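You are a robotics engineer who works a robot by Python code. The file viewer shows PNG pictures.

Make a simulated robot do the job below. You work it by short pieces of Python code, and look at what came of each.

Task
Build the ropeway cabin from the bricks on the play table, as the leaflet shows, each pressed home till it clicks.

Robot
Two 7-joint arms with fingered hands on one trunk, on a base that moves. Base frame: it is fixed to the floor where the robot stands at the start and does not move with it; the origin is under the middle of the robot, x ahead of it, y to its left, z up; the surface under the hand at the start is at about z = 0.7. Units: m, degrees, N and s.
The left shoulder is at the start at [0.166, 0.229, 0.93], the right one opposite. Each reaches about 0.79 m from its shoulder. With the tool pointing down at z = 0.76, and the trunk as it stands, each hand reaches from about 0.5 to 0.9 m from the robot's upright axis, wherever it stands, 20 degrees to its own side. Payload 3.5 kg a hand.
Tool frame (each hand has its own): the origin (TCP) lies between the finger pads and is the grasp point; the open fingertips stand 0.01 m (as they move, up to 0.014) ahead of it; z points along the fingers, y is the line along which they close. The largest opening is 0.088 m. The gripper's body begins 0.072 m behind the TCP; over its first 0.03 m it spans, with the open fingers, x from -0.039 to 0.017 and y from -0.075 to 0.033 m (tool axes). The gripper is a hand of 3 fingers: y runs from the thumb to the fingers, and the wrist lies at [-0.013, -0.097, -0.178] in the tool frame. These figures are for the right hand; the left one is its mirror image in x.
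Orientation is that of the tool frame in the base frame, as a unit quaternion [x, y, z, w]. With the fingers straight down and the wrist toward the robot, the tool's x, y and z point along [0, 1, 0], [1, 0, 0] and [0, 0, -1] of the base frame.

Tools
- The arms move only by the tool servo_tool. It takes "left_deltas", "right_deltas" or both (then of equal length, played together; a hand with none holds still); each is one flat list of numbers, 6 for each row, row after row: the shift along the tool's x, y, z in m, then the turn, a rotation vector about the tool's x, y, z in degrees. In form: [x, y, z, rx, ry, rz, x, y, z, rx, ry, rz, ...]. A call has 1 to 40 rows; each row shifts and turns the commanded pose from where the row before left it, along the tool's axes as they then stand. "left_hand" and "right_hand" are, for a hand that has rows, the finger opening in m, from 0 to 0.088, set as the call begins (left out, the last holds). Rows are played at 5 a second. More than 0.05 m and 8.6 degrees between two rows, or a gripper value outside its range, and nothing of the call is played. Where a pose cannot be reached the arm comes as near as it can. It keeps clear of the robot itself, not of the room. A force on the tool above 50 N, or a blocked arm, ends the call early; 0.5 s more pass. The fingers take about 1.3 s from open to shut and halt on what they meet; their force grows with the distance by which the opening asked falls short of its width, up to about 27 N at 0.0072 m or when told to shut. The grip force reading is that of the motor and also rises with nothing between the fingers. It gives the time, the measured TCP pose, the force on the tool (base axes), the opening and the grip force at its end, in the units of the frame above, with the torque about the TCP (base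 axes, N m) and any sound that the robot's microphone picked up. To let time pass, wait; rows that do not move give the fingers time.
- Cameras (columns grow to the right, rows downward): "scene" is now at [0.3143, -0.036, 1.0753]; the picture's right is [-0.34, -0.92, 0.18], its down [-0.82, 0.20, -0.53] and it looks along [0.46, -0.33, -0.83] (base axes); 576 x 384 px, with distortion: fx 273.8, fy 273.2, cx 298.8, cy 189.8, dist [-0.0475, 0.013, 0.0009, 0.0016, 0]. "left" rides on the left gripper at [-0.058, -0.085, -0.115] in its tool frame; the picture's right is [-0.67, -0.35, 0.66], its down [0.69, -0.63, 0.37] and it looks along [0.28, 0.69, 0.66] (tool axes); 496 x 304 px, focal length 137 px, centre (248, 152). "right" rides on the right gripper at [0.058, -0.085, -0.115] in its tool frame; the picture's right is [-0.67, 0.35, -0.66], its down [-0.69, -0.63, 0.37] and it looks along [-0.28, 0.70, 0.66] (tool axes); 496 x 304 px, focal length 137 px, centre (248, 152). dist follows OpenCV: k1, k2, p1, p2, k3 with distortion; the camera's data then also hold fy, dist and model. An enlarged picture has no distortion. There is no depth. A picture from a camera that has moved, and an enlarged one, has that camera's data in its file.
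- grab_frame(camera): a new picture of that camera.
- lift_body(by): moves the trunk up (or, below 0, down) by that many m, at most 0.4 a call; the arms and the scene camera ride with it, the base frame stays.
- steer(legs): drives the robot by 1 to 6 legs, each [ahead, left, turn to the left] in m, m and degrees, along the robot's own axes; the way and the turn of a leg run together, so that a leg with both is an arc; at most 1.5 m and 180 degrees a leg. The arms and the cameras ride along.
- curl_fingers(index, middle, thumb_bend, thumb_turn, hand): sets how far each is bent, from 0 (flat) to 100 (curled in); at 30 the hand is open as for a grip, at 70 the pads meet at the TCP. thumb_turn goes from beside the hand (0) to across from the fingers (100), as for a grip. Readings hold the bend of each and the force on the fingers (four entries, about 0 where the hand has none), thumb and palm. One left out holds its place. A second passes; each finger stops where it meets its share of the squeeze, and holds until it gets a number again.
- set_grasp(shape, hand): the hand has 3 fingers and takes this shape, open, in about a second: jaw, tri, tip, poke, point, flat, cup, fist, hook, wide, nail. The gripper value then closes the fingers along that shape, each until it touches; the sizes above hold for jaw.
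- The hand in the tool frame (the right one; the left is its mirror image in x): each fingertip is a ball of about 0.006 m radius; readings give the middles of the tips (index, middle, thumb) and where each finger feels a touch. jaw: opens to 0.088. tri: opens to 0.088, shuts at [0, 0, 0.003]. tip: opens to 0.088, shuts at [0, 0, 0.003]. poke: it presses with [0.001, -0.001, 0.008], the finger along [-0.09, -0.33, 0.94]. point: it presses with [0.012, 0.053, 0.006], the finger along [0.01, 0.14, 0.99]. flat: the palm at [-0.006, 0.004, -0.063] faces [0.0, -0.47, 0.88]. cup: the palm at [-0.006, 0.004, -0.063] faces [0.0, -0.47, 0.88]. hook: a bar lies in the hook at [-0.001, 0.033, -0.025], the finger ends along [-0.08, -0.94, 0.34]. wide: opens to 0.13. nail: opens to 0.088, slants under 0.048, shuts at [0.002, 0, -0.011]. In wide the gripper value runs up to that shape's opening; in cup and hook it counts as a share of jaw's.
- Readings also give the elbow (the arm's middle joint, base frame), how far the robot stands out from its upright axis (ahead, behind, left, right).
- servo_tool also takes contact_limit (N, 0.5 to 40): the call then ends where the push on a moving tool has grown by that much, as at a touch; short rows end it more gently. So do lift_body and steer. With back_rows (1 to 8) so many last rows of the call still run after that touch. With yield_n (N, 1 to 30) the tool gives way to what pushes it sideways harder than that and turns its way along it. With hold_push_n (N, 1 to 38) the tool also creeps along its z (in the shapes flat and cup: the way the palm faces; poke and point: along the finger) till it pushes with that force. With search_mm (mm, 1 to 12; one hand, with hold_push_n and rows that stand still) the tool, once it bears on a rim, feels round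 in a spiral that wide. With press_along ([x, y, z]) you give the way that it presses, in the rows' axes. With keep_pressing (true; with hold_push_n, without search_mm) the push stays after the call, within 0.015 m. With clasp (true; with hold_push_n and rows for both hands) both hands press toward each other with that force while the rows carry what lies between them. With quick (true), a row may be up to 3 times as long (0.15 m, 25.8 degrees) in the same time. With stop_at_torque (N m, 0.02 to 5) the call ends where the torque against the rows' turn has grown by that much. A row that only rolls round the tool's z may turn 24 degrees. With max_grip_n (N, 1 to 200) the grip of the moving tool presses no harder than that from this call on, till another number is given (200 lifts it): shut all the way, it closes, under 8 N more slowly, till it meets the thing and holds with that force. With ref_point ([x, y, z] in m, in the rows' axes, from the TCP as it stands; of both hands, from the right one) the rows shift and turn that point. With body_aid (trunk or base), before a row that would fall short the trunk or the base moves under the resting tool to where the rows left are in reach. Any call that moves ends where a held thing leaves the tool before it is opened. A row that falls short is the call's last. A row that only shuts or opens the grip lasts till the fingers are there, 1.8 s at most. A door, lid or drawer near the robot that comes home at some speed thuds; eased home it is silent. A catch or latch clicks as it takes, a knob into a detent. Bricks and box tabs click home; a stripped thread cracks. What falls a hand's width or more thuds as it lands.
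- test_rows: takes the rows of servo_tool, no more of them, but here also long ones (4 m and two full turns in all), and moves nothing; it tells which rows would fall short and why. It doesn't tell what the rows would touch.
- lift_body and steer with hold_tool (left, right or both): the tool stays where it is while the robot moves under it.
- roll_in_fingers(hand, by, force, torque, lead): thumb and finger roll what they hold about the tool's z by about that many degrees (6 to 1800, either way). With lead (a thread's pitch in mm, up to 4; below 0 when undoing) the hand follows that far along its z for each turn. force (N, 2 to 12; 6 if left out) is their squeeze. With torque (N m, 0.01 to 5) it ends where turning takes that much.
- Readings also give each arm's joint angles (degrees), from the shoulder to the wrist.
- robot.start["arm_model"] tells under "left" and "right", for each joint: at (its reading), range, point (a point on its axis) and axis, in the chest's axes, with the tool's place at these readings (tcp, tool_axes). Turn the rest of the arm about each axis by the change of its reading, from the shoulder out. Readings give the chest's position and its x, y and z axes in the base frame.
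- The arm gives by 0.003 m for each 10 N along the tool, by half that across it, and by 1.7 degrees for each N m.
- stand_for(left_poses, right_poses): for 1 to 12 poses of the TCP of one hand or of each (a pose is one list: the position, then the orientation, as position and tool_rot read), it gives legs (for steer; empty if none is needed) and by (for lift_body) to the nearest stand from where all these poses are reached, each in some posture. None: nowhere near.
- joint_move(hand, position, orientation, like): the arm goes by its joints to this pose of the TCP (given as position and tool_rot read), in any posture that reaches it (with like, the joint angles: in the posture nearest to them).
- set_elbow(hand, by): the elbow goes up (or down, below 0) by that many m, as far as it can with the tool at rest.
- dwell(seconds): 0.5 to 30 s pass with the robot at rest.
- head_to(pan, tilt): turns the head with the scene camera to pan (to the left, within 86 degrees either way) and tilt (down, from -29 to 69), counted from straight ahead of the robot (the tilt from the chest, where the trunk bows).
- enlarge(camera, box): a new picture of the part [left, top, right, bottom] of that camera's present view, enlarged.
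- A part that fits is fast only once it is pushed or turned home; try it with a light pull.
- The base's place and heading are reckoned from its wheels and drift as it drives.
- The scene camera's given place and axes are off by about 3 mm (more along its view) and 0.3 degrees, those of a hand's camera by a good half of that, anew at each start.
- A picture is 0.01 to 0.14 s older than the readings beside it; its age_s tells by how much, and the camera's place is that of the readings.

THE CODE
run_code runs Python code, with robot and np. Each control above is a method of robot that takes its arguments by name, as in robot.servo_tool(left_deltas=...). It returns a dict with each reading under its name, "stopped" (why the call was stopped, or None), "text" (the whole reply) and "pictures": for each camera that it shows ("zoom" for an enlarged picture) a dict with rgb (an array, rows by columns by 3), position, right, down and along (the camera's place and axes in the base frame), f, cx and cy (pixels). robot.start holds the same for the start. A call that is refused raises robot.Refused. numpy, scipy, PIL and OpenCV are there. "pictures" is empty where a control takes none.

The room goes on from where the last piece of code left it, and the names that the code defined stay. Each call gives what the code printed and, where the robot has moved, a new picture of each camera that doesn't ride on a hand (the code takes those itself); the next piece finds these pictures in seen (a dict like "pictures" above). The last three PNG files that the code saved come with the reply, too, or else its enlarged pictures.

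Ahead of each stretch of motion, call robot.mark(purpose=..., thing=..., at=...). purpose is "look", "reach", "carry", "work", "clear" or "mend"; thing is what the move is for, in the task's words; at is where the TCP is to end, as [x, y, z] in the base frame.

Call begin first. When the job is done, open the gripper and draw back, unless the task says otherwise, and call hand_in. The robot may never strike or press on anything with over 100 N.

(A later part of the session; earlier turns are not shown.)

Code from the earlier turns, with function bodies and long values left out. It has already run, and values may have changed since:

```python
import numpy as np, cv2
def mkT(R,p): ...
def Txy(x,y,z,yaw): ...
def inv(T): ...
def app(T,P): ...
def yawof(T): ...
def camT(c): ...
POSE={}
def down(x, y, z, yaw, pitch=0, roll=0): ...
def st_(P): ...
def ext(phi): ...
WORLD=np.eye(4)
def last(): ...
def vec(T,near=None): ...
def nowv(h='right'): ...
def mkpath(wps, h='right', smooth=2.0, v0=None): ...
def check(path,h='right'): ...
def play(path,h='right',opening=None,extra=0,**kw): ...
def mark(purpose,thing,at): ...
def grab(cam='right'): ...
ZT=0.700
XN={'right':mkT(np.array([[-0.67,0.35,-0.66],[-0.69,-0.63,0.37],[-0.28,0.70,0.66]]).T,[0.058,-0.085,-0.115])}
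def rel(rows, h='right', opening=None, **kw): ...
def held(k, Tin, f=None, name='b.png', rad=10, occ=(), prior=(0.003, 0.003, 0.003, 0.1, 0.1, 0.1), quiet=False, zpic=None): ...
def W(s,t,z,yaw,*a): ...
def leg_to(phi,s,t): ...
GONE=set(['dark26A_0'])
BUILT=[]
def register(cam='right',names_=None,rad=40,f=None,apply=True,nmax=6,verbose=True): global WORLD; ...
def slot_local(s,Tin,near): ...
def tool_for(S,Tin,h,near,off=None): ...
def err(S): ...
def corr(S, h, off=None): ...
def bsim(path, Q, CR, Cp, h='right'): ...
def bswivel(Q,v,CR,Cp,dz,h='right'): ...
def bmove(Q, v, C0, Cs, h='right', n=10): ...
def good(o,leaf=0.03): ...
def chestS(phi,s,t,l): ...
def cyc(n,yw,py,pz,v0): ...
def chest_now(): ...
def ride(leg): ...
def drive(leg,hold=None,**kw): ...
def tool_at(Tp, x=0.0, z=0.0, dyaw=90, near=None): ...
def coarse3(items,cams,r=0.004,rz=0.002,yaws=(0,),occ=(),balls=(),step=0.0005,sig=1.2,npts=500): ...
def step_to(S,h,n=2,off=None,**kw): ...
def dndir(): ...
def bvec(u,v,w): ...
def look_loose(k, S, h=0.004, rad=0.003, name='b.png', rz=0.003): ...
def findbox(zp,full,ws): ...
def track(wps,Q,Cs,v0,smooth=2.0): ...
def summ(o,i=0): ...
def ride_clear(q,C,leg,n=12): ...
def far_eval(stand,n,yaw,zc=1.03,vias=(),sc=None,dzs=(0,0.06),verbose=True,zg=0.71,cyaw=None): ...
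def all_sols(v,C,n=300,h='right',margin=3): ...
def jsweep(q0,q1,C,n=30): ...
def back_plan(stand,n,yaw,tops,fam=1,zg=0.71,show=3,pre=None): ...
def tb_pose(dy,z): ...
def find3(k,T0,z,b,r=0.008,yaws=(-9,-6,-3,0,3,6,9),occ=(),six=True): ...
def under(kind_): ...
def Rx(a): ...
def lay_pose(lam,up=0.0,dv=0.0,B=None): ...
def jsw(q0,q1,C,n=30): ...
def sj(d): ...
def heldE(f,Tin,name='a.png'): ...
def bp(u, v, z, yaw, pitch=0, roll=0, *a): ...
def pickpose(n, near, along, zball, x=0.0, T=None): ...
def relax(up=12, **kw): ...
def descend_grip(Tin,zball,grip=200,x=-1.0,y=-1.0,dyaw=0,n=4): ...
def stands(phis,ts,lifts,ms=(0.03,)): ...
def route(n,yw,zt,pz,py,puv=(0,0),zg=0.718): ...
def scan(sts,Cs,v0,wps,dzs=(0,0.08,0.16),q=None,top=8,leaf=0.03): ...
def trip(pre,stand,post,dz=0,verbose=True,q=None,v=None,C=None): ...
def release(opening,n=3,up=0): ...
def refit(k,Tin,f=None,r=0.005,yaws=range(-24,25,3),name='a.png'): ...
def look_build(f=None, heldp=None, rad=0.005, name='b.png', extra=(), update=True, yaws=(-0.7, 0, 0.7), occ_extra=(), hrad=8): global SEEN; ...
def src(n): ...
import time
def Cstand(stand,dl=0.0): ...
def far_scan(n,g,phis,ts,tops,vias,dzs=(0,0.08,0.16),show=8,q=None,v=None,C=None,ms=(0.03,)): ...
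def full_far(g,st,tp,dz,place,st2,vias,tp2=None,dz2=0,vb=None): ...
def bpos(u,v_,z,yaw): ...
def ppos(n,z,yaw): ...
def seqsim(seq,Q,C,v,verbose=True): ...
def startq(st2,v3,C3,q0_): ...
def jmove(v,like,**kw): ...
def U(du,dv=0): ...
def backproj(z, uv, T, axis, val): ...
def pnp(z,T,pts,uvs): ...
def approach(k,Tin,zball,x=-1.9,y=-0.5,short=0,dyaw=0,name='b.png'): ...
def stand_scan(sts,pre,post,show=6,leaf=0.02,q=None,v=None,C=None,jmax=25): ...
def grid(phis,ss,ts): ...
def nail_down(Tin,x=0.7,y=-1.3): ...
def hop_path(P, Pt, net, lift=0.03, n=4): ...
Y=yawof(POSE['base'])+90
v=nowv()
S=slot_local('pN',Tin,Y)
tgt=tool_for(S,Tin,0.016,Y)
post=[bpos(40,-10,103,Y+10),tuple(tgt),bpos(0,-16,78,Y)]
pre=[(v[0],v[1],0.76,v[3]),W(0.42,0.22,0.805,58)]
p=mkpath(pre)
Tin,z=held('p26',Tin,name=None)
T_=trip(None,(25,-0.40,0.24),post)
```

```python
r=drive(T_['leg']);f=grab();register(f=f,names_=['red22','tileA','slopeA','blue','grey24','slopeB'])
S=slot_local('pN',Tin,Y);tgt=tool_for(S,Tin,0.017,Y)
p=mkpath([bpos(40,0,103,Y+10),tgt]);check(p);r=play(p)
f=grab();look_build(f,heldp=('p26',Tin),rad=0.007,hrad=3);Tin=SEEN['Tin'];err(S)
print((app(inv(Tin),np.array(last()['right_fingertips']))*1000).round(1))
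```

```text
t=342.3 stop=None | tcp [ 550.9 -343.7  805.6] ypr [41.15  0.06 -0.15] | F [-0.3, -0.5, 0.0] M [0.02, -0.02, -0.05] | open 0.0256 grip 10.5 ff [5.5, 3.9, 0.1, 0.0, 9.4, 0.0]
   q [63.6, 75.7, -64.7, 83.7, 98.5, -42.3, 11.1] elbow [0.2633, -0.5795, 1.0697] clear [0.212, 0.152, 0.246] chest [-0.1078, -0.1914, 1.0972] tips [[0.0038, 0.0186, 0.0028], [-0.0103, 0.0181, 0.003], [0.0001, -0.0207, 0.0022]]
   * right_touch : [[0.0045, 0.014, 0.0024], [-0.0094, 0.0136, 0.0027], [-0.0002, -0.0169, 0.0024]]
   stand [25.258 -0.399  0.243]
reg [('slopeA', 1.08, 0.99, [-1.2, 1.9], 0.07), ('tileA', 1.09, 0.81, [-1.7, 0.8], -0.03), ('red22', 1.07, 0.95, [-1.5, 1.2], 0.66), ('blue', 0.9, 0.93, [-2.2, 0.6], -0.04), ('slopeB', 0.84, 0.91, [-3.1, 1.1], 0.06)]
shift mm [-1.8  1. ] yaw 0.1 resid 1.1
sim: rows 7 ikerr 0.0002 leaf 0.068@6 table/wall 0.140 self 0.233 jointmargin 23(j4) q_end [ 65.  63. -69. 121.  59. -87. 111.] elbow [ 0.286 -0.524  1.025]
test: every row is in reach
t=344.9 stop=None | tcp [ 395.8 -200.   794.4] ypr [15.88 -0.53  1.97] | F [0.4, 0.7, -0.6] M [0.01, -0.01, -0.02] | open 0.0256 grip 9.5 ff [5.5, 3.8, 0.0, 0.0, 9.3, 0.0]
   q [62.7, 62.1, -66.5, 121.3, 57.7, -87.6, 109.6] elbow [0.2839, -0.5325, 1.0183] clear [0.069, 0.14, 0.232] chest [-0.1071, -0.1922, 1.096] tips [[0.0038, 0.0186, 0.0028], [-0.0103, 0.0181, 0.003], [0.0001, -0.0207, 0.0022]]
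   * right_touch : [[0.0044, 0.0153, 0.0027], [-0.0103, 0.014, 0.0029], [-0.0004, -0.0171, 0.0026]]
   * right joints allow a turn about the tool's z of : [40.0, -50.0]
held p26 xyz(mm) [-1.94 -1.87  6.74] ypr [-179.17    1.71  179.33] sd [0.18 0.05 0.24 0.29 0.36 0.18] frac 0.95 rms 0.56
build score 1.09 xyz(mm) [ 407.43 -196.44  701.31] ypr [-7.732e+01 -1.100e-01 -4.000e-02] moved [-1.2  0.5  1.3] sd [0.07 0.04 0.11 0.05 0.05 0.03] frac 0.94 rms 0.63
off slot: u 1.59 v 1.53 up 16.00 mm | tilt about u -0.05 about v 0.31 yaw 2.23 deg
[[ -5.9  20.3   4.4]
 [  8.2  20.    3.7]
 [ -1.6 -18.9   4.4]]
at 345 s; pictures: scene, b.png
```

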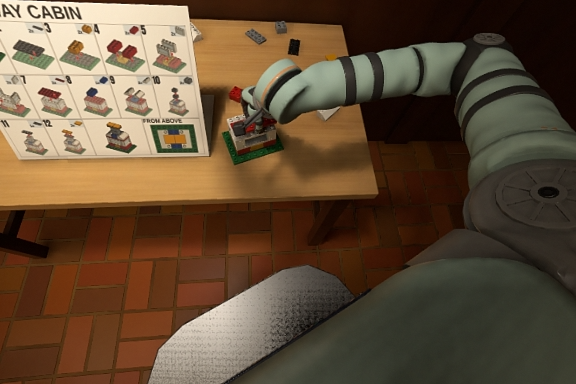

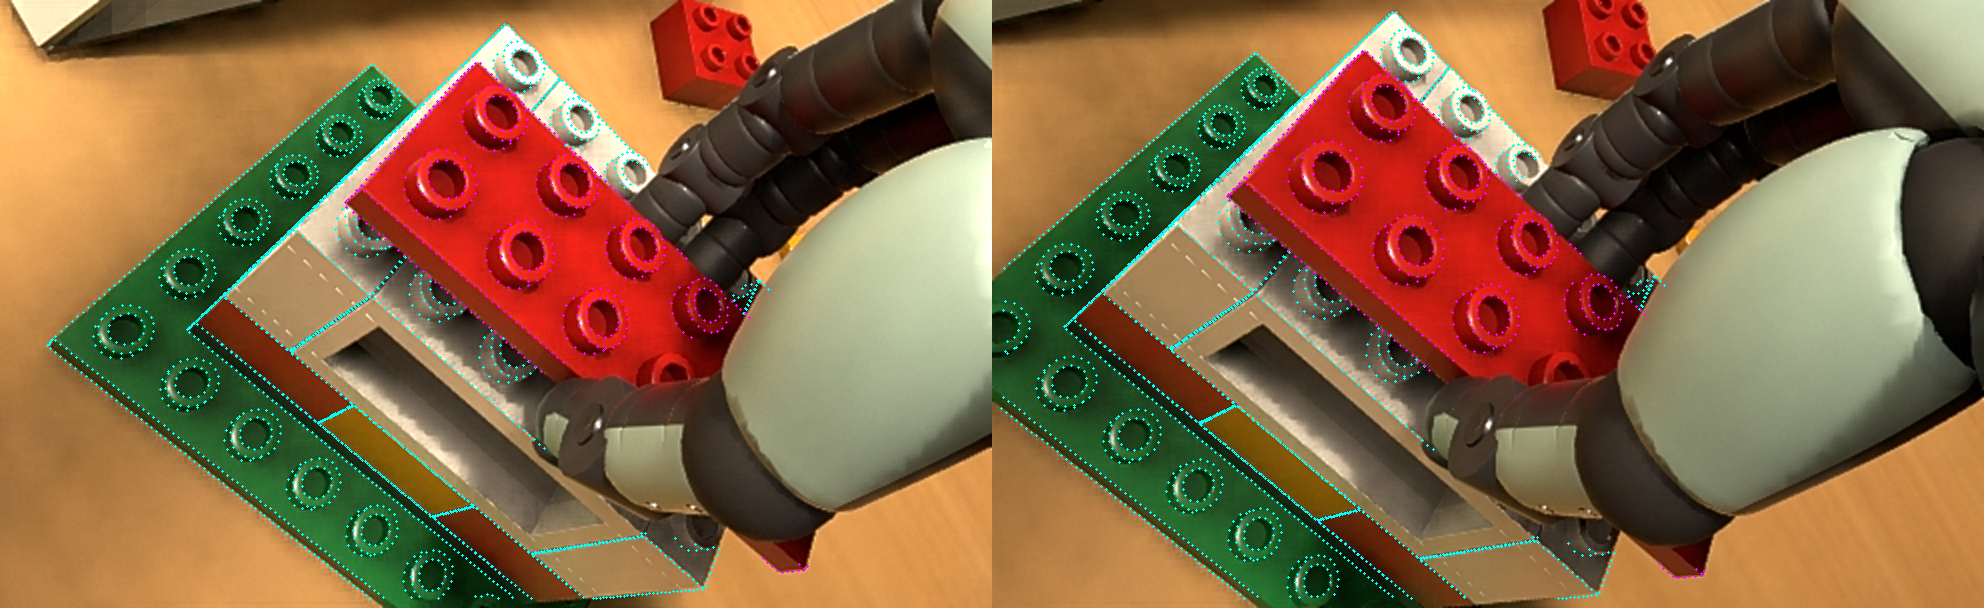

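```python
r=step_to(S,0.006,n=2)
f=grab();look_build(f,heldp=('p26',Tin),rad=0.003,hrad=3);Tin=SEEN['Tin'];err(S)
```

```text
t=345.6 stop=None | tcp [ 394.2 -196.6  784. ] ypr [13.17 -0.27  1.52] | F [-0.5, -0.1, 0.3] M [0.0, 0.0, -0.05] | open 0.0251 grip 9.8 ff [5.7, 3.3, 0.1, 0.0, 9.2, 0.1]
   q [62.2, 60.1, -67.1, 120.3, 57.5, -90.7, 113.1] elbow [0.2834, -0.5242, 1.0092] clear [0.066, 0.13, 0.23] chest [-0.107, -0.192, 1.096] tips [[0.0038, 0.0186, 0.0028], [-0.0102, 0.0181, 0.0044], [0.0001, -0.0207, 0.0022]]
   * right_touch : [[0.0038, 0.0151, 0.0034], [-0.0095, 0.0135, 0.0033], [-0.0005, -0.017, 0.0017]]
   * right joints allow a turn about the tool's z of : [40.0, -50.0]
held p26 xyz(mm) [-2.04 -1.68  6.94] ypr [-179.18    0.41  179.32] sd [0.19 0.06 0.25 0.29 0.35 0.18] frac 0.97 rms 0.66
build score 1.03 xyz(mm) [ 406.16 -198.02  700.32] ypr [-77.07   0.44  -0.42] moved [-1.3 -1.6  0.3] sd [0.06 0.04 0.1  0.05 0.05 0.03] frac 0.94 rms 0.58
off slot: u -1.07 v -0.10 up 6.51 mm | tilt about u -0.04 about v 0.67 yaw -0.51 deg
at 346 s; pictures: scene, b.png
```

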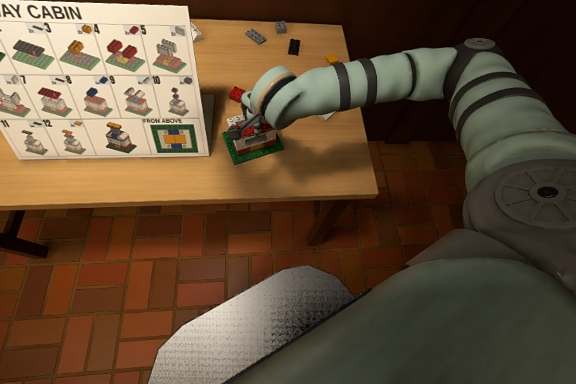

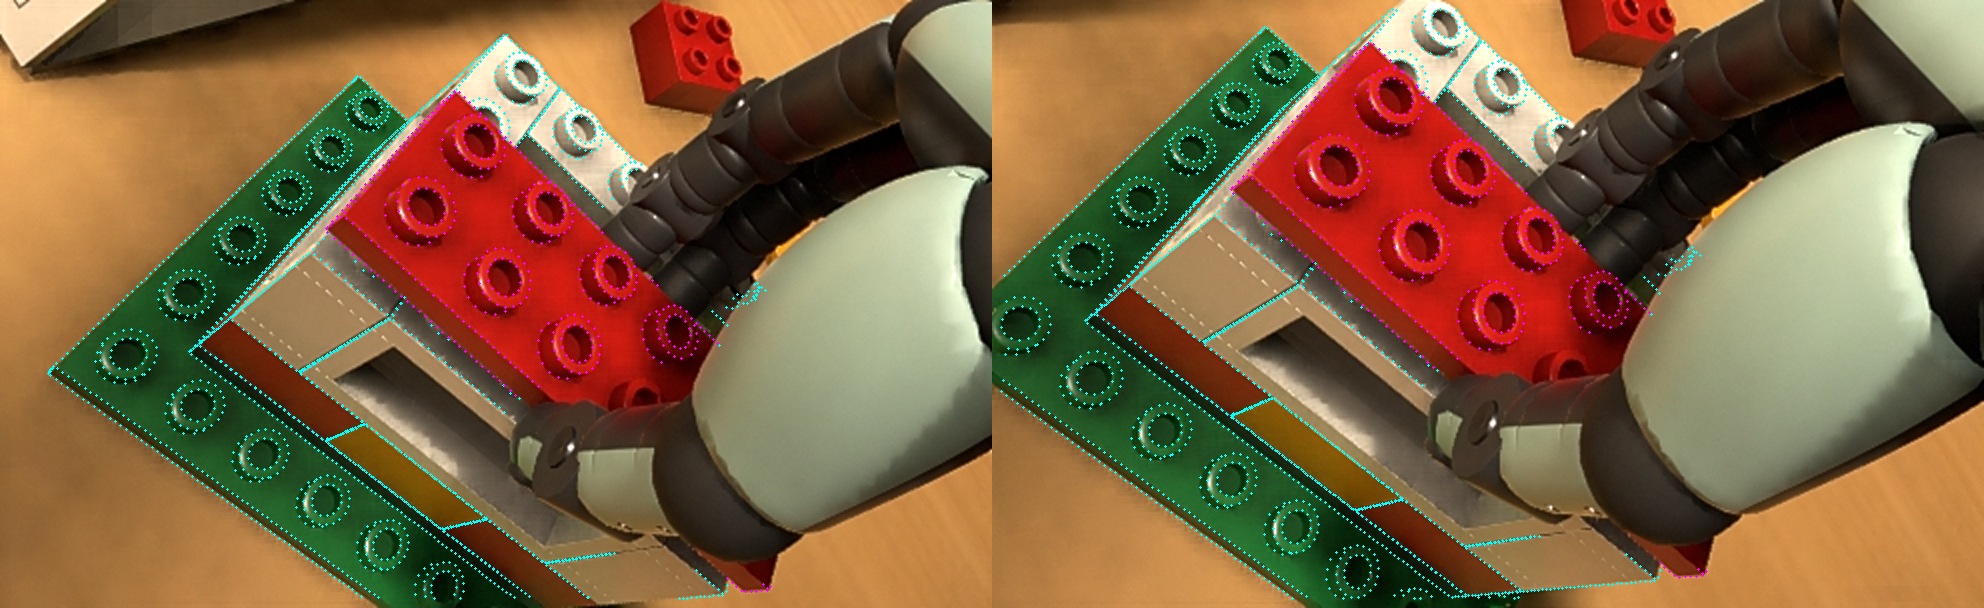

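```python
r=step_to(S,0.0052,n=1)
f=grab();look_build(f,heldp=('p26',Tin),rad=0.002,hrad=2);Tin=SEEN['Tin'];err(S)
```

```text
t=346.0 stop=None | tcp [ 393.5 -199.4  781.4] ypr [13.83 -0.35  0.85] | F [-0.5, 0.3, 0.0] M [-0.05, -0.02, -0.02] | open 0.0251 grip 9.5 ff [5.7, 3.5, 0.1, 0.1, 9.1, 0.0]
   q [62.1, 60.1, -67.4, 120.2, 57.0, -90.7, 112.6] elbow [0.2854, -0.5239, 1.0101] clear [0.068, 0.127, 0.23] chest [-0.1071, -0.1923, 1.096] tips [[0.0038, 0.0186, 0.0028], [-0.0102, 0.0181, 0.0044], [0.0001, -0.0207, 0.0022]]
   * right_touch : [[0.0049, 0.0145, 0.0026], [-0.0094, 0.0142, 0.0035], [-0.0004, -0.0169, 0.0021]]
   * right joints allow a turn about the tool's z of : [40.0, -50.0]
held p26 xyz(mm) [-1.97 -1.8   6.83] ypr [-179.31    0.25  179.06] sd [0.2  0.06 0.26 0.3  0.36 0.19] frac 0.96 rms 0.63
build score 1.07 xyz(mm) [ 407.31 -197.54  700.36] ypr [-77.12   0.23  -0.31] moved [1.2 0.5 0.4] sd [0.06 0.04 0.1  0.05 0.05 0.03] frac 0.91 rms 0.62
off slot: u 0.47 v -0.58 up 4.65 mm | tilt about u -0.22 about v 0.39 yaw 0.19 deg
at 346 s; pictures: scene, b.png
```

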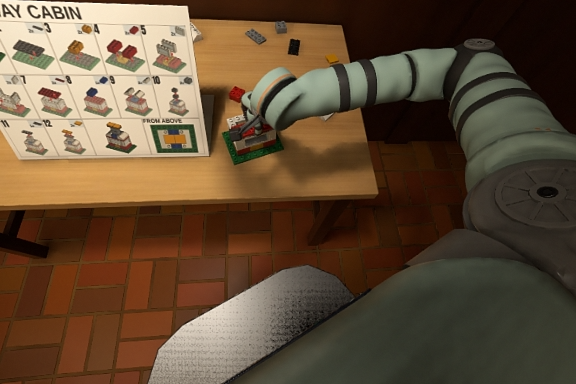

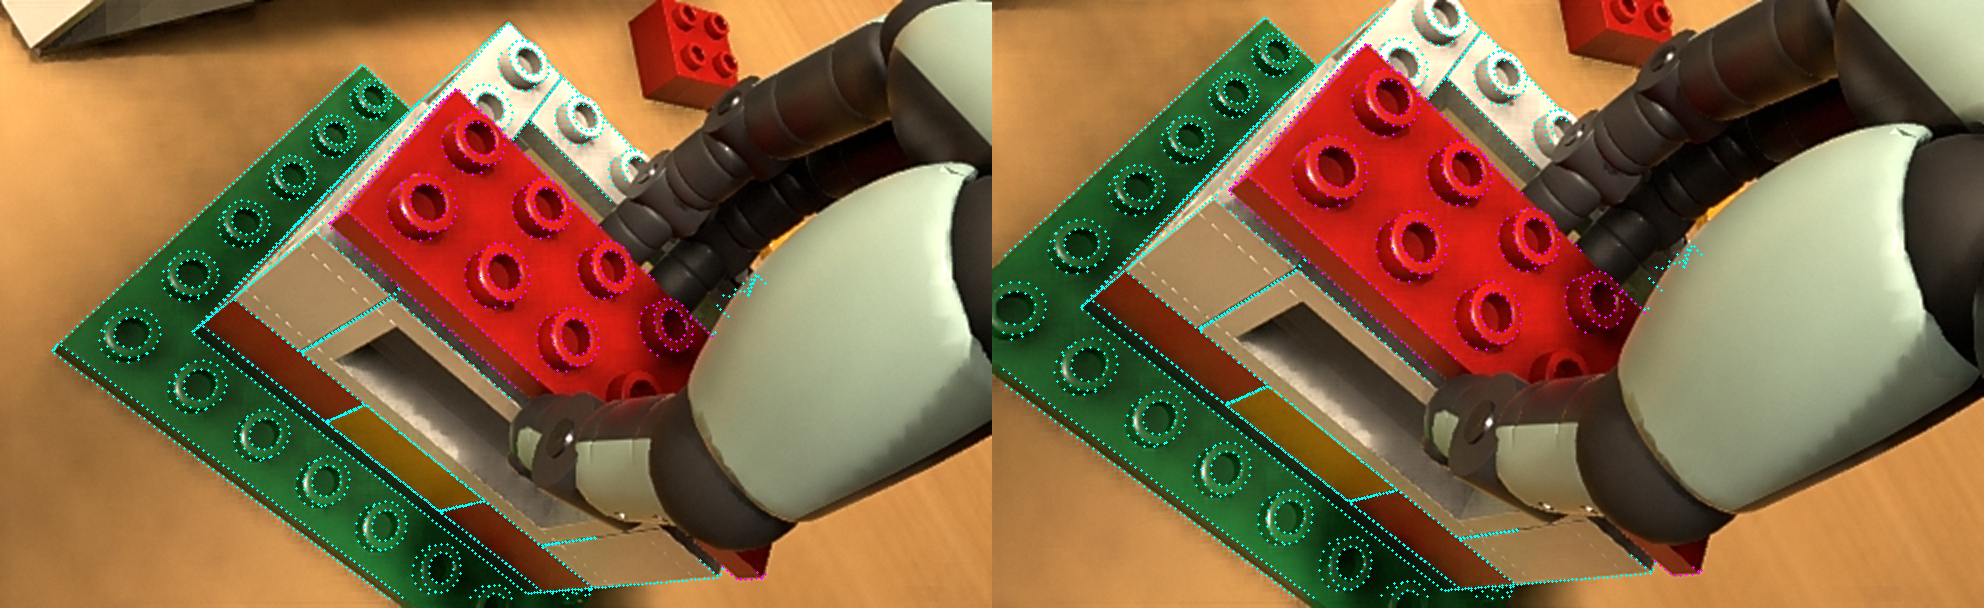

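```python
mark('work','first red 2x6 plate',nowv()[:3]-[0,0,0.002])
d=corr(S,0.0046)*0.9;dn=np.r_[dndir(),0,0,0]
r=rel([d,dn*2,dn*2])
f=grab();look_build(f,heldp=('p26',Tin),rad=0.002,hrad=5);Tin=SEEN['Tin'];err(S)
print((app(inv(Tin),np.array(last()['right_fingertips']))*1000).round(1))
```

```text
t=346.9 stop=None | tcp [ 394.4 -198.   779.3] ypr [13.74 -0.81  0.63] | F [-0.7, -0.1, 4.5] M [-0.01, 0.01, -0.01] | open 0.0251 grip 10.0 ff [5.9, 3.6, 0.0, 0.0, 9.8, 0.0]
   q [61.8, 59.6, -67.6, 119.8, 55.9, -90.7, 112.7] elbow [0.284, -0.524, 1.0072] clear [0.067, 0.125, 0.229] chest [-0.1078, -0.1903, 1.0956] tips [[0.0038, 0.0186, 0.0028], [-0.0102, 0.0181, 0.0044], [0.0001, -0.0207, 0.0022]]
   * right_touch : [[0.0035, 0.0153, 0.0033], [-0.0101, 0.0137, 0.0038], [0.0001, -0.0173, 0.0026]]
   * right joints allow a turn about the tool's z of : [40.0, -50.0]
held p26 xyz(mm) [-1.98 -1.86  6.05] ypr [-178.91    1.05  178.57] sd [0.21 0.06 0.26 0.3  0.36 0.19] frac 0.97 rms 0.6
build score 1.08 xyz(mm) [ 407.16 -196.54  701.44] ypr [-77.03   0.43  -0.39] moved [-0.1  1.   1.4] sd [0.06 0.03 0.09 0.04 0.05 0.03] frac 0.94 rms 0.62
off slot: u -0.19 v -0.01 up 3.18 mm | tilt about u -0.12 about v -0.80 yaw -0.32 deg
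[[ -6.1  20.3   3.9]
 [  7.9  20.1   2. ]
 [ -1.6 -19.    3.4]]
at 347 s; pictures: scene, b.png
```

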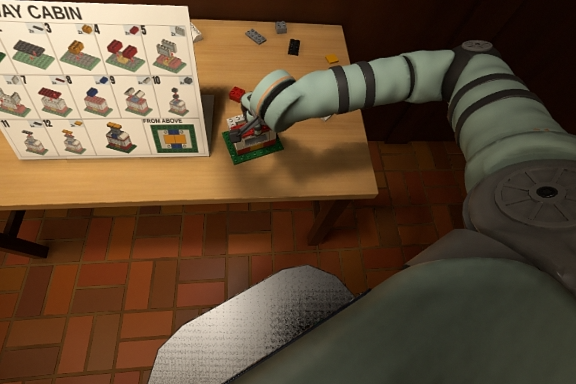

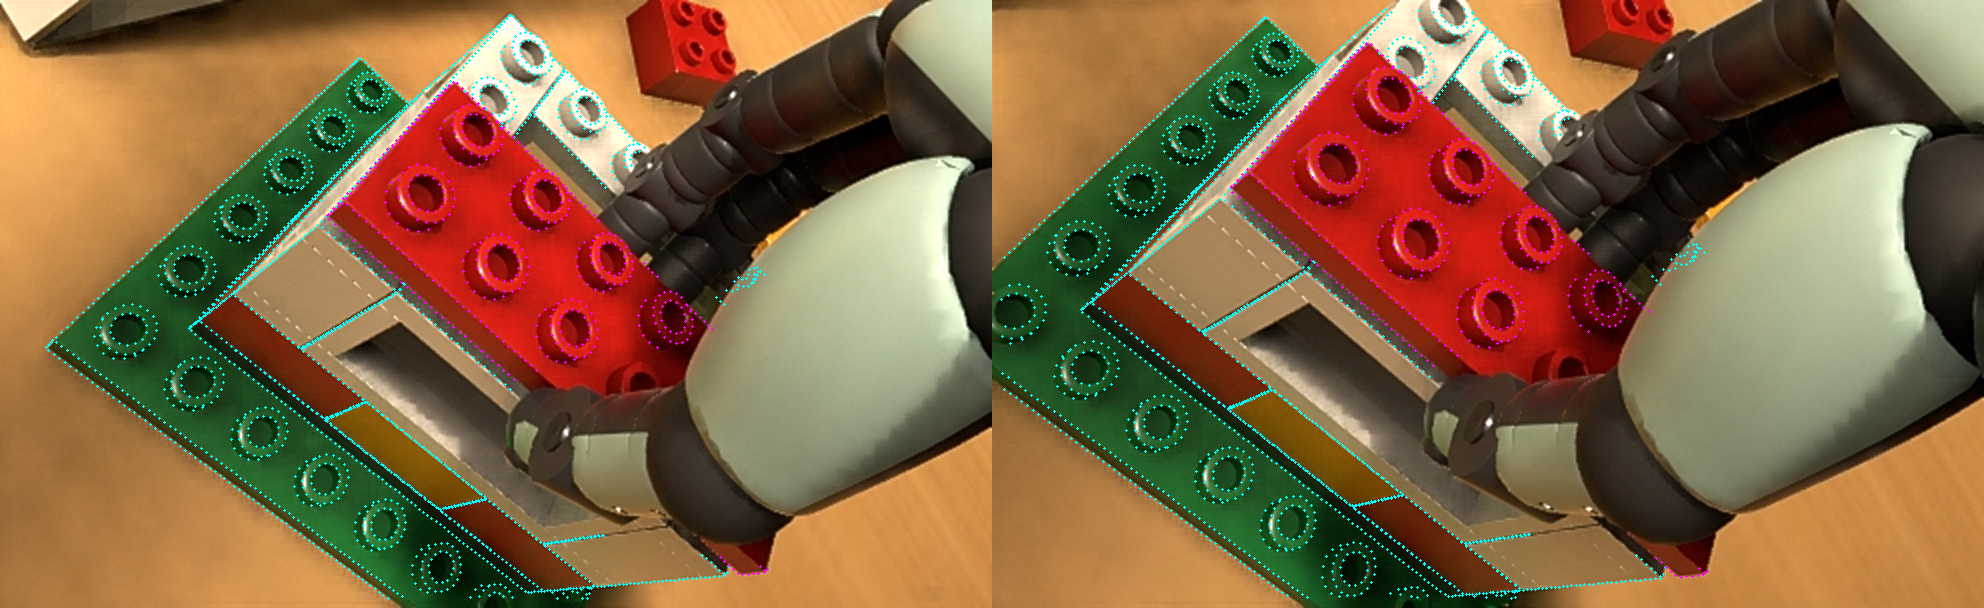

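```python
dn=np.r_[dndir(),0,0,0]
r=rel([-dn*1.5,dn*0,-dn*8,-dn*11],opening=0.040)
f=grab();Tw=inv(WORLD)@camT(f)@inv(XN['right'])
look_build(f,heldp=('p26',inv(Tw)@POSE['base']@S@Txy(0,0,0.003,0)),rad=0.003,hrad=8);err(S)
```

```text
t=348.0 stop=None | tcp [ 392.1 -198.4  797.8] ypr [13.74 -0.84  0.79] | F [0.8, 0.0, 0.8] M [0.02, -0.02, 0.01] | open 0.0375 grip 0.1 ff [0.1, 0.1, 0.0, 0.1, 0.0, 0.1]
   q [63.4, 60.9, -66.3, 121.9, 59.5, -92.9, 113.3] elbow [0.2852, -0.5268, 1.0164] clear [0.069, 0.144, 0.228] chest [-0.1066, -0.192, 1.0954] tips [[0.0045, 0.0255, 0.0044], [-0.0098, 0.0257, 0.0042], [-0.0011, -0.0268, 0.0027]]
   * right joints allow a turn about the tool's z of : [40.0, -310.0]
held p26 xyz(mm) [-2.43 -1.27 25.01] ypr [-178.9     1.04  178.32] sd [0.2  0.06 0.29 0.31 0.34 0.19] frac 0.95 rms 0.6
build score 1.05 xyz(mm) [ 406.91 -196.82  701.17] ypr [-77.06   0.4   -0.29] moved [-0.2 -0.3  1.2] sd [0.05 0.03 0.09 0.04 0.04 0.03] frac 0.93 rms 0.62
off slot: u -0.15 v -0.05 up 2.93 mm | tilt about u -0.43 about v -0.70 yaw -0.31 deg
at 348 s; pictures: scene, b.png
```

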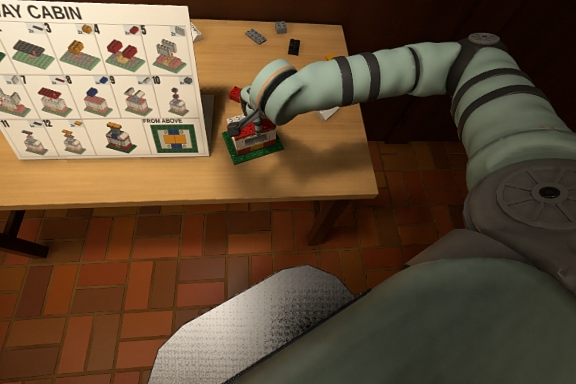

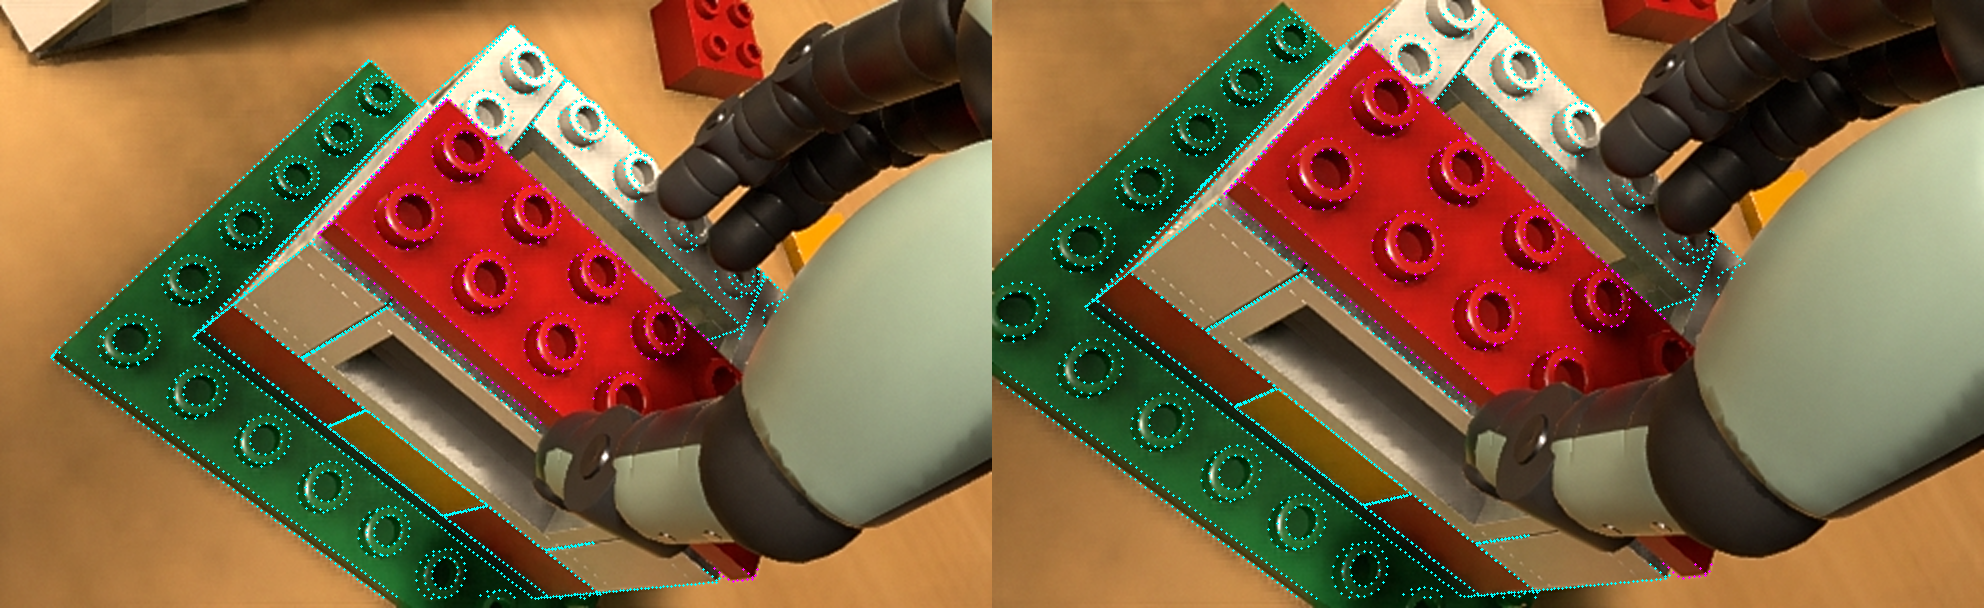

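```python
dn=np.r_[dndir(),0,0,0]
mv=np.r_[bvec(1.4,-3.3,0),0,0,0]
r=rel([mv*0.5,mv*0.5,dn*0,dn*3],opening=0.003,max_grip_n=200)
r=rel([dn*3]*7,opening=0.003,contact_limit=30)
```

```text
t=349.2 stop=None | tcp [ 391.2 -200.1  794.9] ypr [13.74 -0.72  0.56] | F [0.6, 0.5, 0.8] M [0.02, -0.05, 0.0] | open 0.0088 grip 2.3 ff [0.6, 0.0, 0.1, 0.0, 0.1, 0.0]
   q [63.7, 61.3, -67.6, 122.1, 58.8, -92.1, 113.8] elbow [0.2872, -0.5253, 1.0191] clear [0.07, 0.141, 0.227] chest [-0.1064, -0.192, 1.0955] tips [[0.0054, 0.0089, 0.0044], [-0.0097, 0.0114, 0.0032], [0.0007, -0.0119, 0.0029]]
   * right_touch : [[0.0092, 0.0101, 0.0098], None, None]
   * right joints allow a turn about the tool's z of : [40.0, -310.0]
t=351.2 stop=stopped in row 7 (right hand): the force on the tool changed by as much as was asked; the commanded pose now lies on the row's line, as far along as the tool got | tcp [ 392.6 -199.5  789.8] ypr [13.9  -0.82  0.63] | F [-1.8, -0.7, 7.9] M [0.0, -0.04, 0.0] | open 0.0022 grip 0.1 ff [3.3, 4.0, 0.0, 0.1, 0.1, 0.0]
   q [63.0, 60.7, -67.4, 121.4, 57.9, -91.7, 113.3] elbow [0.2855, -0.5258, 1.0176] clear [0.069, 0.136, 0.229] chest [-0.1068, -0.1916, 1.097] tips [[0.0058, 0.0074, 0.0029], [-0.0088, 0.0083, 0.003], [0.0019, -0.0166, 0.0051]]
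   * right_touch : [[0.0072, 0.0081, 0.0101], [-0.0088, 0.008, 0.0095], None]
   * right joints allow a turn about the tool's z of : [40.0, -60.0]
   * heard : click
   * stopped in row 7 (right hand) : the force on the tool changed by as much as was asked; the commanded pose now lies on the row's line, as far along as the tool got
at 351 s; pictures: scene
```

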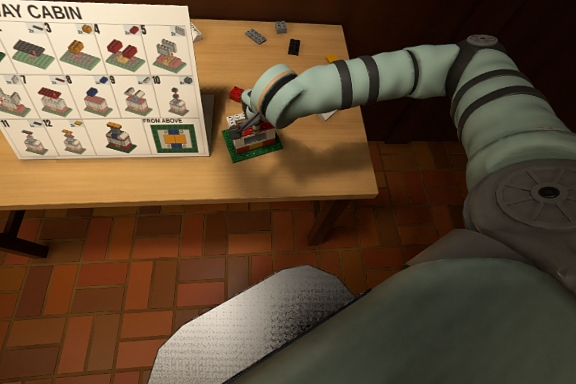

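```python
v=nowv();mark('clear','first red 2x6 plate',(v[0],v[1],0.81))
r=relax(up=18,opening=0.02)
f=grab();Tw=inv(WORLD)@camT(f)@inv(XN['right'])
look_build(f,heldp=('p26',inv(Tw)@POSE['base']@S),rad=0.003,hrad=5);err(S)
BUILT.append('pN')
C,q=chest_now()
for st in ((60,-0.254,0.5),(75,-0.238,0.5),(75,-0.238,0.4),(90,-0.218,0.4)):
    C2=ride(leg_to(*st))@C;print(st)
    for n,zz,yaws in (('red26B',0.696,(90,)),('blue',0.725,(15,30,45,60,90,120,135,150)),('greyB',0.725,(-10,10,30,80,100,120))):
        s=''
        for yw in yaws:
            P=POSE[n][:3,3];qq,a,_=all_sols((P[0],P[1],zz,yw,0,0),C2,n=50,margin=8);s+=' %d:%s'%(yw,'%.3f'%a.max() if len(a) else '-')
        print('   ',n,s)
```

```text
t=352.1 stop=None | tcp [ 390.8 -201.2  808.7] ypr [13.74 -0.72  0.56] | F [0.4, 0.5, -0.6] M [0.02, -0.01, -0.03] | open 0.0221 grip 0.0 ff [0.0, 0.0, 0.0, 0.0, 0.0, 0.1]
   q [64.6, 62.0, -66.2, 123.2, 61.4, -93.8, 113.8] elbow [0.2873, -0.5269, 1.0242] clear [0.072, 0.155, 0.225] chest [-0.1063, -0.1917, 1.0972] tips [[0.0051, 0.0166, 0.0025], [-0.0089, 0.0162, 0.0032], [-0.0001, -0.0163, 0.0027]]
   * right joints allow a turn about the tool's z of : [40.0, -310.0]
held p26 xyz(mm) [ 0.41 -3.79 37.75] ypr [-177.16    1.99  176.89] sd [0.53 0.09 0.98 0.56 0.8  0.25] frac 0.37 rms 0.77
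build score 0.41 xyz(mm) [ 403.34 -199.29  698.15] ypr [-78.72   0.12  -0.19] moved [-3.6 -2.5 -1.9] sd [0.08 0.06 0.16 0.06 0.07 0.07] frac 0.45 rms 0.82
off slot: u -1.45 v 0.31 up 3.96 mm | tilt about u -2.01 about v -1.40 yaw -0.55 deg
(60, -0.254, 0.5)
    red26B  90:0.073
    blue  15:-0.025 30:-0.023 45:-0.014 60:0.013 90:0.054 120:0.040 135:0.034 150:0.029
    greyB  -10:0.083 10:0.087 30:0.094 80:0.053 100:- 120:-
(75, -0.238, 0.5)
    red26B  90:0.073
    blue  15:-0.020 30:-0.023 45:-0.013 60:0.013 90:0.056 120:0.040 135:0.034 150:0.029
    greyB  -10:0.091 10:0.097 30:0.105 80:0.074 100:0.040 120:-
(75, -0.238, 0.4)
    red26B  90:0.073
    blue  15:-0.020 30:-0.023 45:-0.013 60:0.013 90:0.056 120:0.040 135:0.034 150:0.029
    greyB  -10:0.090 10:0.096 30:0.102 80:0.066 100:0.024 120:-
(90, -0.218, 0.4)
    red26B  90:0.073
    blue  15:-0.020 30:-0.023 45:-0.014 60:0.013 90:0.056 120:0.040 135:0.034 150:0.029
    greyB  -10:0.095 10:0.100 30:0.109 80:0.077 100:0.047 120:-
at 352 s; pictures: scene, b.png
```

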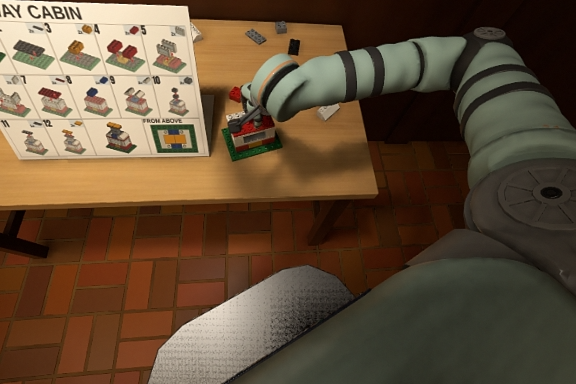

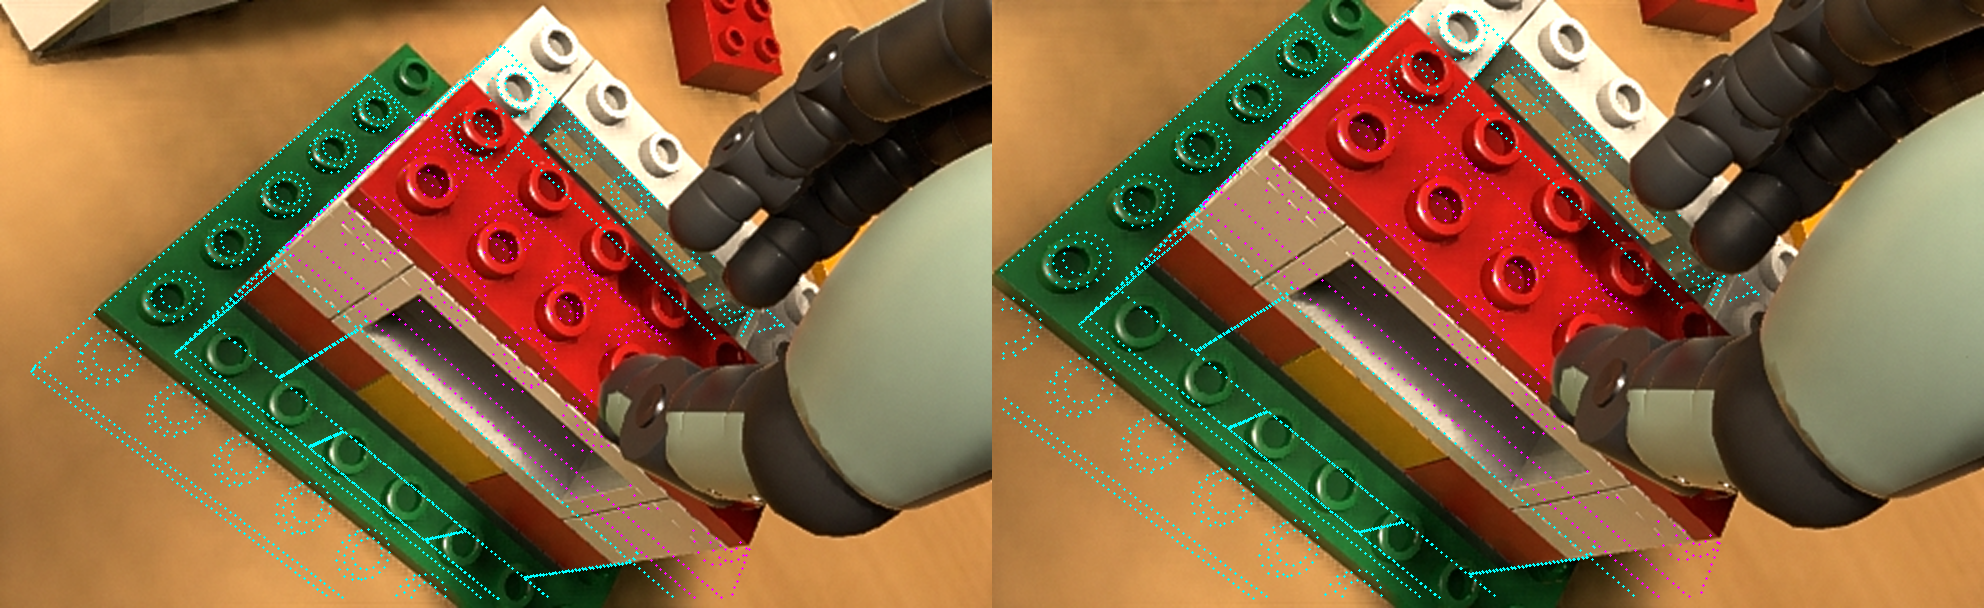

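```python
POSE['base']=Txy(0.4069,-0.1968,ZT,-77.06)@Txy(0,0.012,0,0)
look_build(f,rad=0.008,yaws=(-3,-1.5,0,1.5,3));print(st_(POSE['base'][:3,3]))
```

```text
build score 1.01 xyz(mm) [ 415.83 -196.65  701.4 ] ypr [-7.923e+01  3.000e-02 -1.600e-01] moved [-2.8 -2.5  1.4] sd [0.09 0.04 0.14 0.05 0.05 0.04] frac 0.95 rms 0.68
[0.15540396 0.29954191 0.7       ]
at 352 s; pictures: b.png
```

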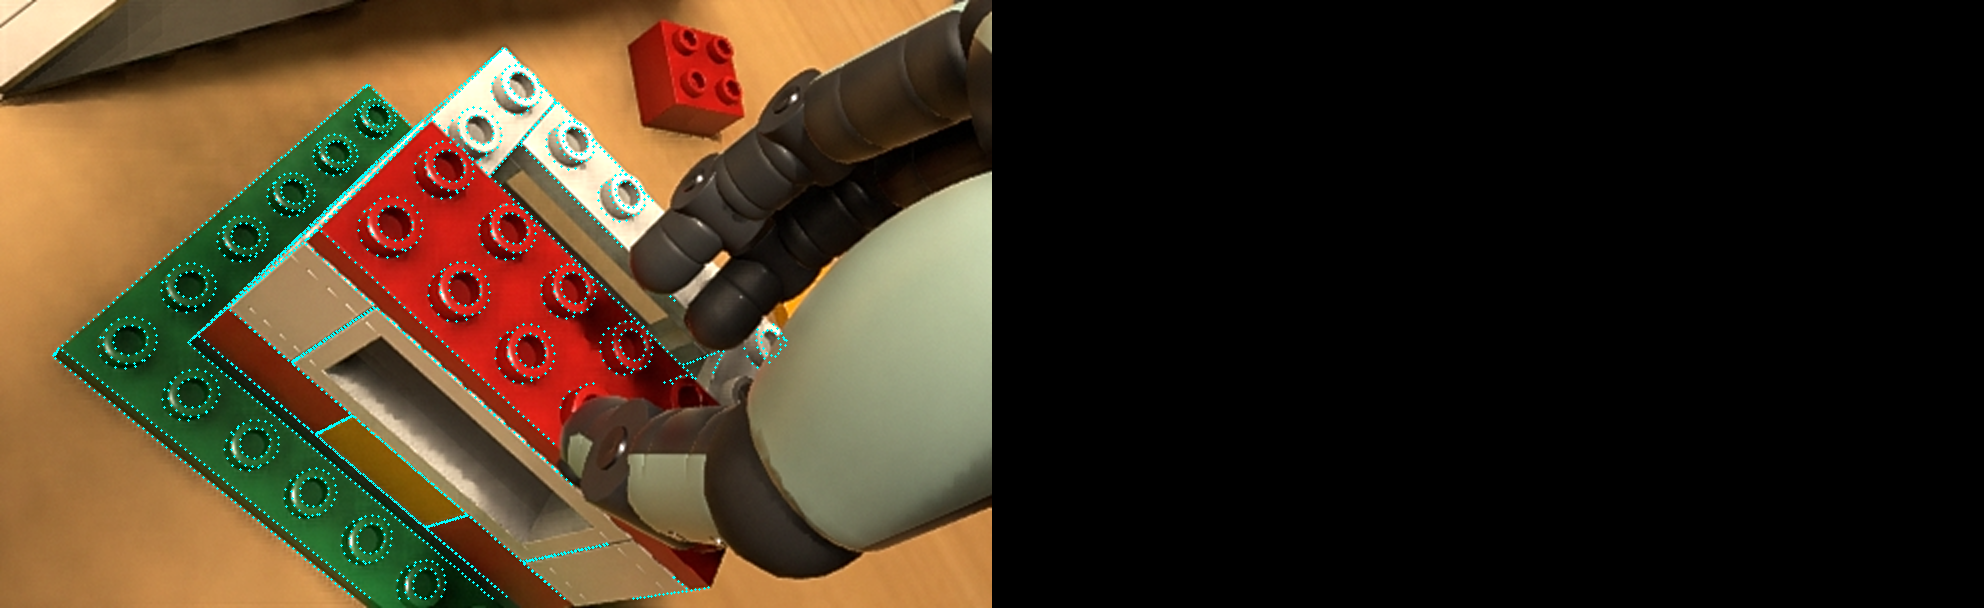

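```python
C,q=chest_now();v=nowv()
Pr=POSE['red26B'][:3,3];Pg=POSE['greyB'][:3,3]
g=np.array([Pr[0],Pr[1],0.696,90,0,0])
seqB=[('hop',[(Pr[0],Pr[1],0.74,90),(Pg[0],Pg[1],0.74,86),(Pg[0],Pg[1],0.722,86)]),
      ('turn',[(Pg[0],Pg[1],0.765,86),(Pg[0],Pg[1],0.765,-4),(Pg[0],Pg[1],0.72,-4)]),
      ('lift',[(Pg[0],Pg[1],0.86,5),W(0.5,0.62,1.03,30)])]
for st in ((60,-0.254,0.5),(70,-0.242,0.45),(75,-0.238,0.5),(85,-0.225,0.4)):
    C2=ride(leg_to(*st))@C
    qq,a,P=all_sols(g,C2,n=300,margin=8);m=(a>0.04)&(qq[:,0]>-30)&(qq[:,0]<130);qq=qq[m];print(st,len(qq))
    for fam in (-1,1):
        Q=qq[qq[:,5]*fam>0]
        if not len(Q): continue
        Q0=Q.copy();Cs=np.repeat(C2[None],len(Q),0);vv=g;lf=np.ones(len(Q));mar=lf*99;er=lf*0;jp=lf*0;outs=[]
        for n,w in seqB:
            o,p=track(w,Q,Cs,vv);Q=o['Q'];vv=p[-1];lf=np.minimum(lf,o['leaf']);mar=np.minimum(mar,o['mar']);er=np.maximum(er,o['err']);jp=np.maximum(jp,o['jump']);outs.append(Q.copy())
        sc=np.minimum(lf,0.06)+0.001*np.minimum(mar,20)-10*er-0.0005*jp;i=sc.argmax()
        print('  fam',fam,'leaf %.3f mar %.0f err %.4f jump %.0f'%(lf[i],mar[i],er[i],jp[i]),Q0[i].round(0),[x[i].round(0).tolist() for x in outs])
```

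```text
(60, -0.254, 0.5) 122
  fam -1 leaf 0.039 mar 1 err 0.0029 jump 64 [  80.   91. -139.   81. -132.  -41. -127.] [[73.0, 72.0, -138.0, 38.0, -128.0, -64.0, -93.0], [93.0, 78.0, -141.0, 79.0, -136.0, 31.0, -67.0], [83.0, 115.0, -73.0, 92.0, -104.0, 65.0, -171.0]]
  fam 1 leaf 0.039 mar 1 err 0.0005 jump 14 [  80.   91. -139.   81.   27.   41.   32.] [[74.0, 72.0, -141.0, 38.0, 21.0, 65.0, 50.0], [94.0, 78.0, -142.0, 79.0, 59.0, -30.0, 129.0], [148.0, 116.0, -131.0, 90.0, 106.0, -72.0, 45.0]]
(70, -0.242, 0.45) 147
  fam -1 leaf 0.055 mar 1 err 0.0005 jump 17 [  71.   99. -134.   86. -125.  -39. -133.] [[68.0, 83.0, -133.0, 48.0, -127.0, -58.0, -99.0], [85.0, 90.0, -132.0, 83.0, -140.0, 36.0, -68.0], [112.0, 125.0, -99.0, 95.0, -113.0, 72.0, -171.0]]
  fam 1 leaf 0.055 mar 5 err 0.0005 jump 13 [  70.   99. -133.   86.   35.   39.   27.] [[69.0, 83.0, -134.0, 48.0, 22.0, 59.0, 50.0], [87.0, 89.0, -136.0, 83.0, 58.0, -35.0, 132.0], [128.0, 126.0, -110.0, 95.0, 104.0, -77.0, 50.0]]
(75, -0.238, 0.5) 85
  fam -1 leaf 0.063 mar 1 err 0.0564 jump 66 [  51.  104. -128.   86. -112.  -52. -141.] [[52.0, 93.0, -124.0, 53.0, -121.0, -63.0, -106.0], [-65.0, 134.0, -8.0, 91.0, 14.0, -19.0, -171.0], [52.0, 143.0, -72.0, 100.0, -73.0, 38.0, -171.0]]
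  fam 1 leaf 0.059 mar 1 err 0.0577 jump 53 [  28.  105. -102.   87.   38.   49.   16.] [[35.0, 94.0, -97.0, 53.0, 13.0, 59.0, 47.0], [-65.0, 136.0, -12.0, 90.0, 163.0, 16.0, 24.0], [42.0, 145.0, -72.0, 98.0, 148.0, -34.0, 8.0]]
(85, -0.225, 0.4) 75
  fam -1 leaf -0.039 mar 36 err 0.0003 jump 13 [-27.  39.  43.  89. 108. -76. -40.] [[-6.0, 57.0, 40.0, 54.0, 112.0, -82.0, -45.0], [-13.0, 53.0, 28.0, 86.0, 48.0, -83.0, 90.0], [-30.0, 73.0, 73.0, 95.0, 100.0, -108.0, 60.0]]
  fam 1 leaf 0.060 mar 1 err 0.0406 jump 51 [  5. 106. -79.  90.  49.  45.  15.] [[15.0, 96.0, -75.0, 55.0, 13.0, 53.0, 54.0], [-65.0, 135.0, -15.0, 89.0, 163.0, 12.0, 34.0], [43.0, 146.0, -75.0, 97.0, 139.0, -35.0, 22.0]]
at 352 s; pictures: none, as the robot has not moved
```

```python
def cycle(st,tp,dz,seq,vias,verbose=False,q=None,v=None,C=None):
    C_,q_=chest_now();C=C_ if C is None else C;q=q_ if q is None else q;v=nowv() if v is None else v
    leg=leg_to(*st);M=ride(leg);top=np.array(W(*tp,0,0));carry=vec(inv(M)@down(*top),tp[3]-leg[2])
    o1,p1=track(list(vias)+[carry],q[None],C[None],v)
    dz=np.atleast_1d(dz);N=len(dz);Cs=np.repeat(C[None],N,0)
    Q=bswivel(np.repeat(o1['Q'],N,0),carry,Cs[:,:3,:3],Cs[:,:3,3],dz)
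    rc=ride_clear(Q[0],C,leg,n=6)
    if verbose: print('up',summ(o1),'\nride',rc,Q.round(0))
    Cs=np.repeat((M@C)[None],N,0);vv=top
    lf=np.full(N,min(o1['leaf'][0],rc[0]));mar=np.full(N,o1['mar'][0]);er=np.full(N,o1['err'][0]);jp=np.full(N,o1['jump'][0]);wl=np.ones(N)
    for n,w in seq:
        o,p=track(w,Q,Cs,vv);Q=o['Q'];vv=p[-1];lf=np.minimum(lf,o['leaf']);mar=np.minimum(mar,o['mar']);er=np.maximum(er,o['err']);jp=np.maximum(jp,o['jump']);wl=np.minimum(wl,o['tab'])
        if verbose:
            for i in range(N): print('  ',n,dz[i],summ(o,i))
    return dict(lf=lf,mar=mar,er=er,jp=jp,wl=wl,leg=leg,carry=carry,top=top,Q=Q,C=Cs[0],v=vv,rc=rc)
seqA=[('down',[W(0.46,0.58,0.86,50),(Pr[0],Pr[1],0.76,90),tuple(g)])]
t0=time.time();res=[]
for ph in (60,65,70,75):
    for t in (0.40,0.45,0.5):
        st=(ph,round(-(ext(ph)+0.03),3),t)
        dzs=np.array([0.04,0.07,0.1]);R=cycle(st,(0.48,0.62,1.04,35),dzs,seqA+seqB,[(v[0]+0.02,v[1]-0.03,0.85,v[3])])
        for i,d in enumerate(dzs): res.append((min(R['lf'][i],0.05)+0.001*min(R['mar'][i],15)-10*max(R['er'][i]-0.001,0)-0.0004*R['jp'][i],st,d,R['lf'][i].round(3),R['mar'][i].round(0),R['er'][i].round(4),R['jp'][i].round(0)))
for x in sorted(res,key=lambda x:-x[0])[:10]:print(x)
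print(time.time()-t0)
```

```text
(np.float64(-0.01369936081654841), (65, np.float64(-0.249), 0.4), np.float64(0.1), np.float64(-0.003), np.float64(1.0), np.float64(0.0007), np.float64(30.0))
(np.float64(-0.013699360816548645), (65, np.float64(-0.249), 0.4), np.float64(0.04), np.float64(-0.003), np.float64(1.0), np.float64(0.0007), np.float64(30.0))
(np.float64(-0.013699360816548687), (65, np.float64(-0.249), 0.4), np.float64(0.07), np.float64(-0.003), np.float64(1.0), np.float64(0.0007), np.float64(30.0))
(np.float64(-0.019064286515305808), (60, np.float64(-0.254), 0.45), np.float64(0.04), np.float64(-0.007), np.float64(1.0), np.float64(0.0007), np.float64(32.0))
(np.float64(-0.019064286515306037), (60, np.float64(-0.254), 0.45), np.float64(0.07), np.float64(-0.007), np.float64(1.0), np.float64(0.0007), np.float64(32.0))
(np.float64(-0.019064286515306086), (60, np.float64(-0.254), 0.45), np.float64(0.1), np.float64(-0.007), np.float64(1.0), np.float64(0.0007), np.float64(32.0))
(np.float64(-0.3724527688932031), (70, np.float64(-0.243), 0.4), np.float64(0.04), np.float64(-0.004), np.float64(1.0), np.float64(0.0325), np.float64(135.0))
(np.float64(-0.8542864007623262), (60, np.float64(-0.254), 0.4), np.float64(0.04), np.float64(-0.036), np.float64(1.0), np.float64(0.082), np.float64(23.0))
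(np.float64(-0.8545076252633232), (60, np.float64(-0.254), 0.4), np.float64(0.1), np.float64(-0.036), np.float64(1.0), np.float64(0.082), np.float64(24.0))
(np.float64(-0.8546481064834406), (60, np.float64(-0.254), 0.4), np.float64(0.07), np.float64(-0.036), np.float64(1.0), np.float64(0.082), np.float64(24.0))
2.511601448059082
at 352 s; pictures: none, as the robot has not moved
```

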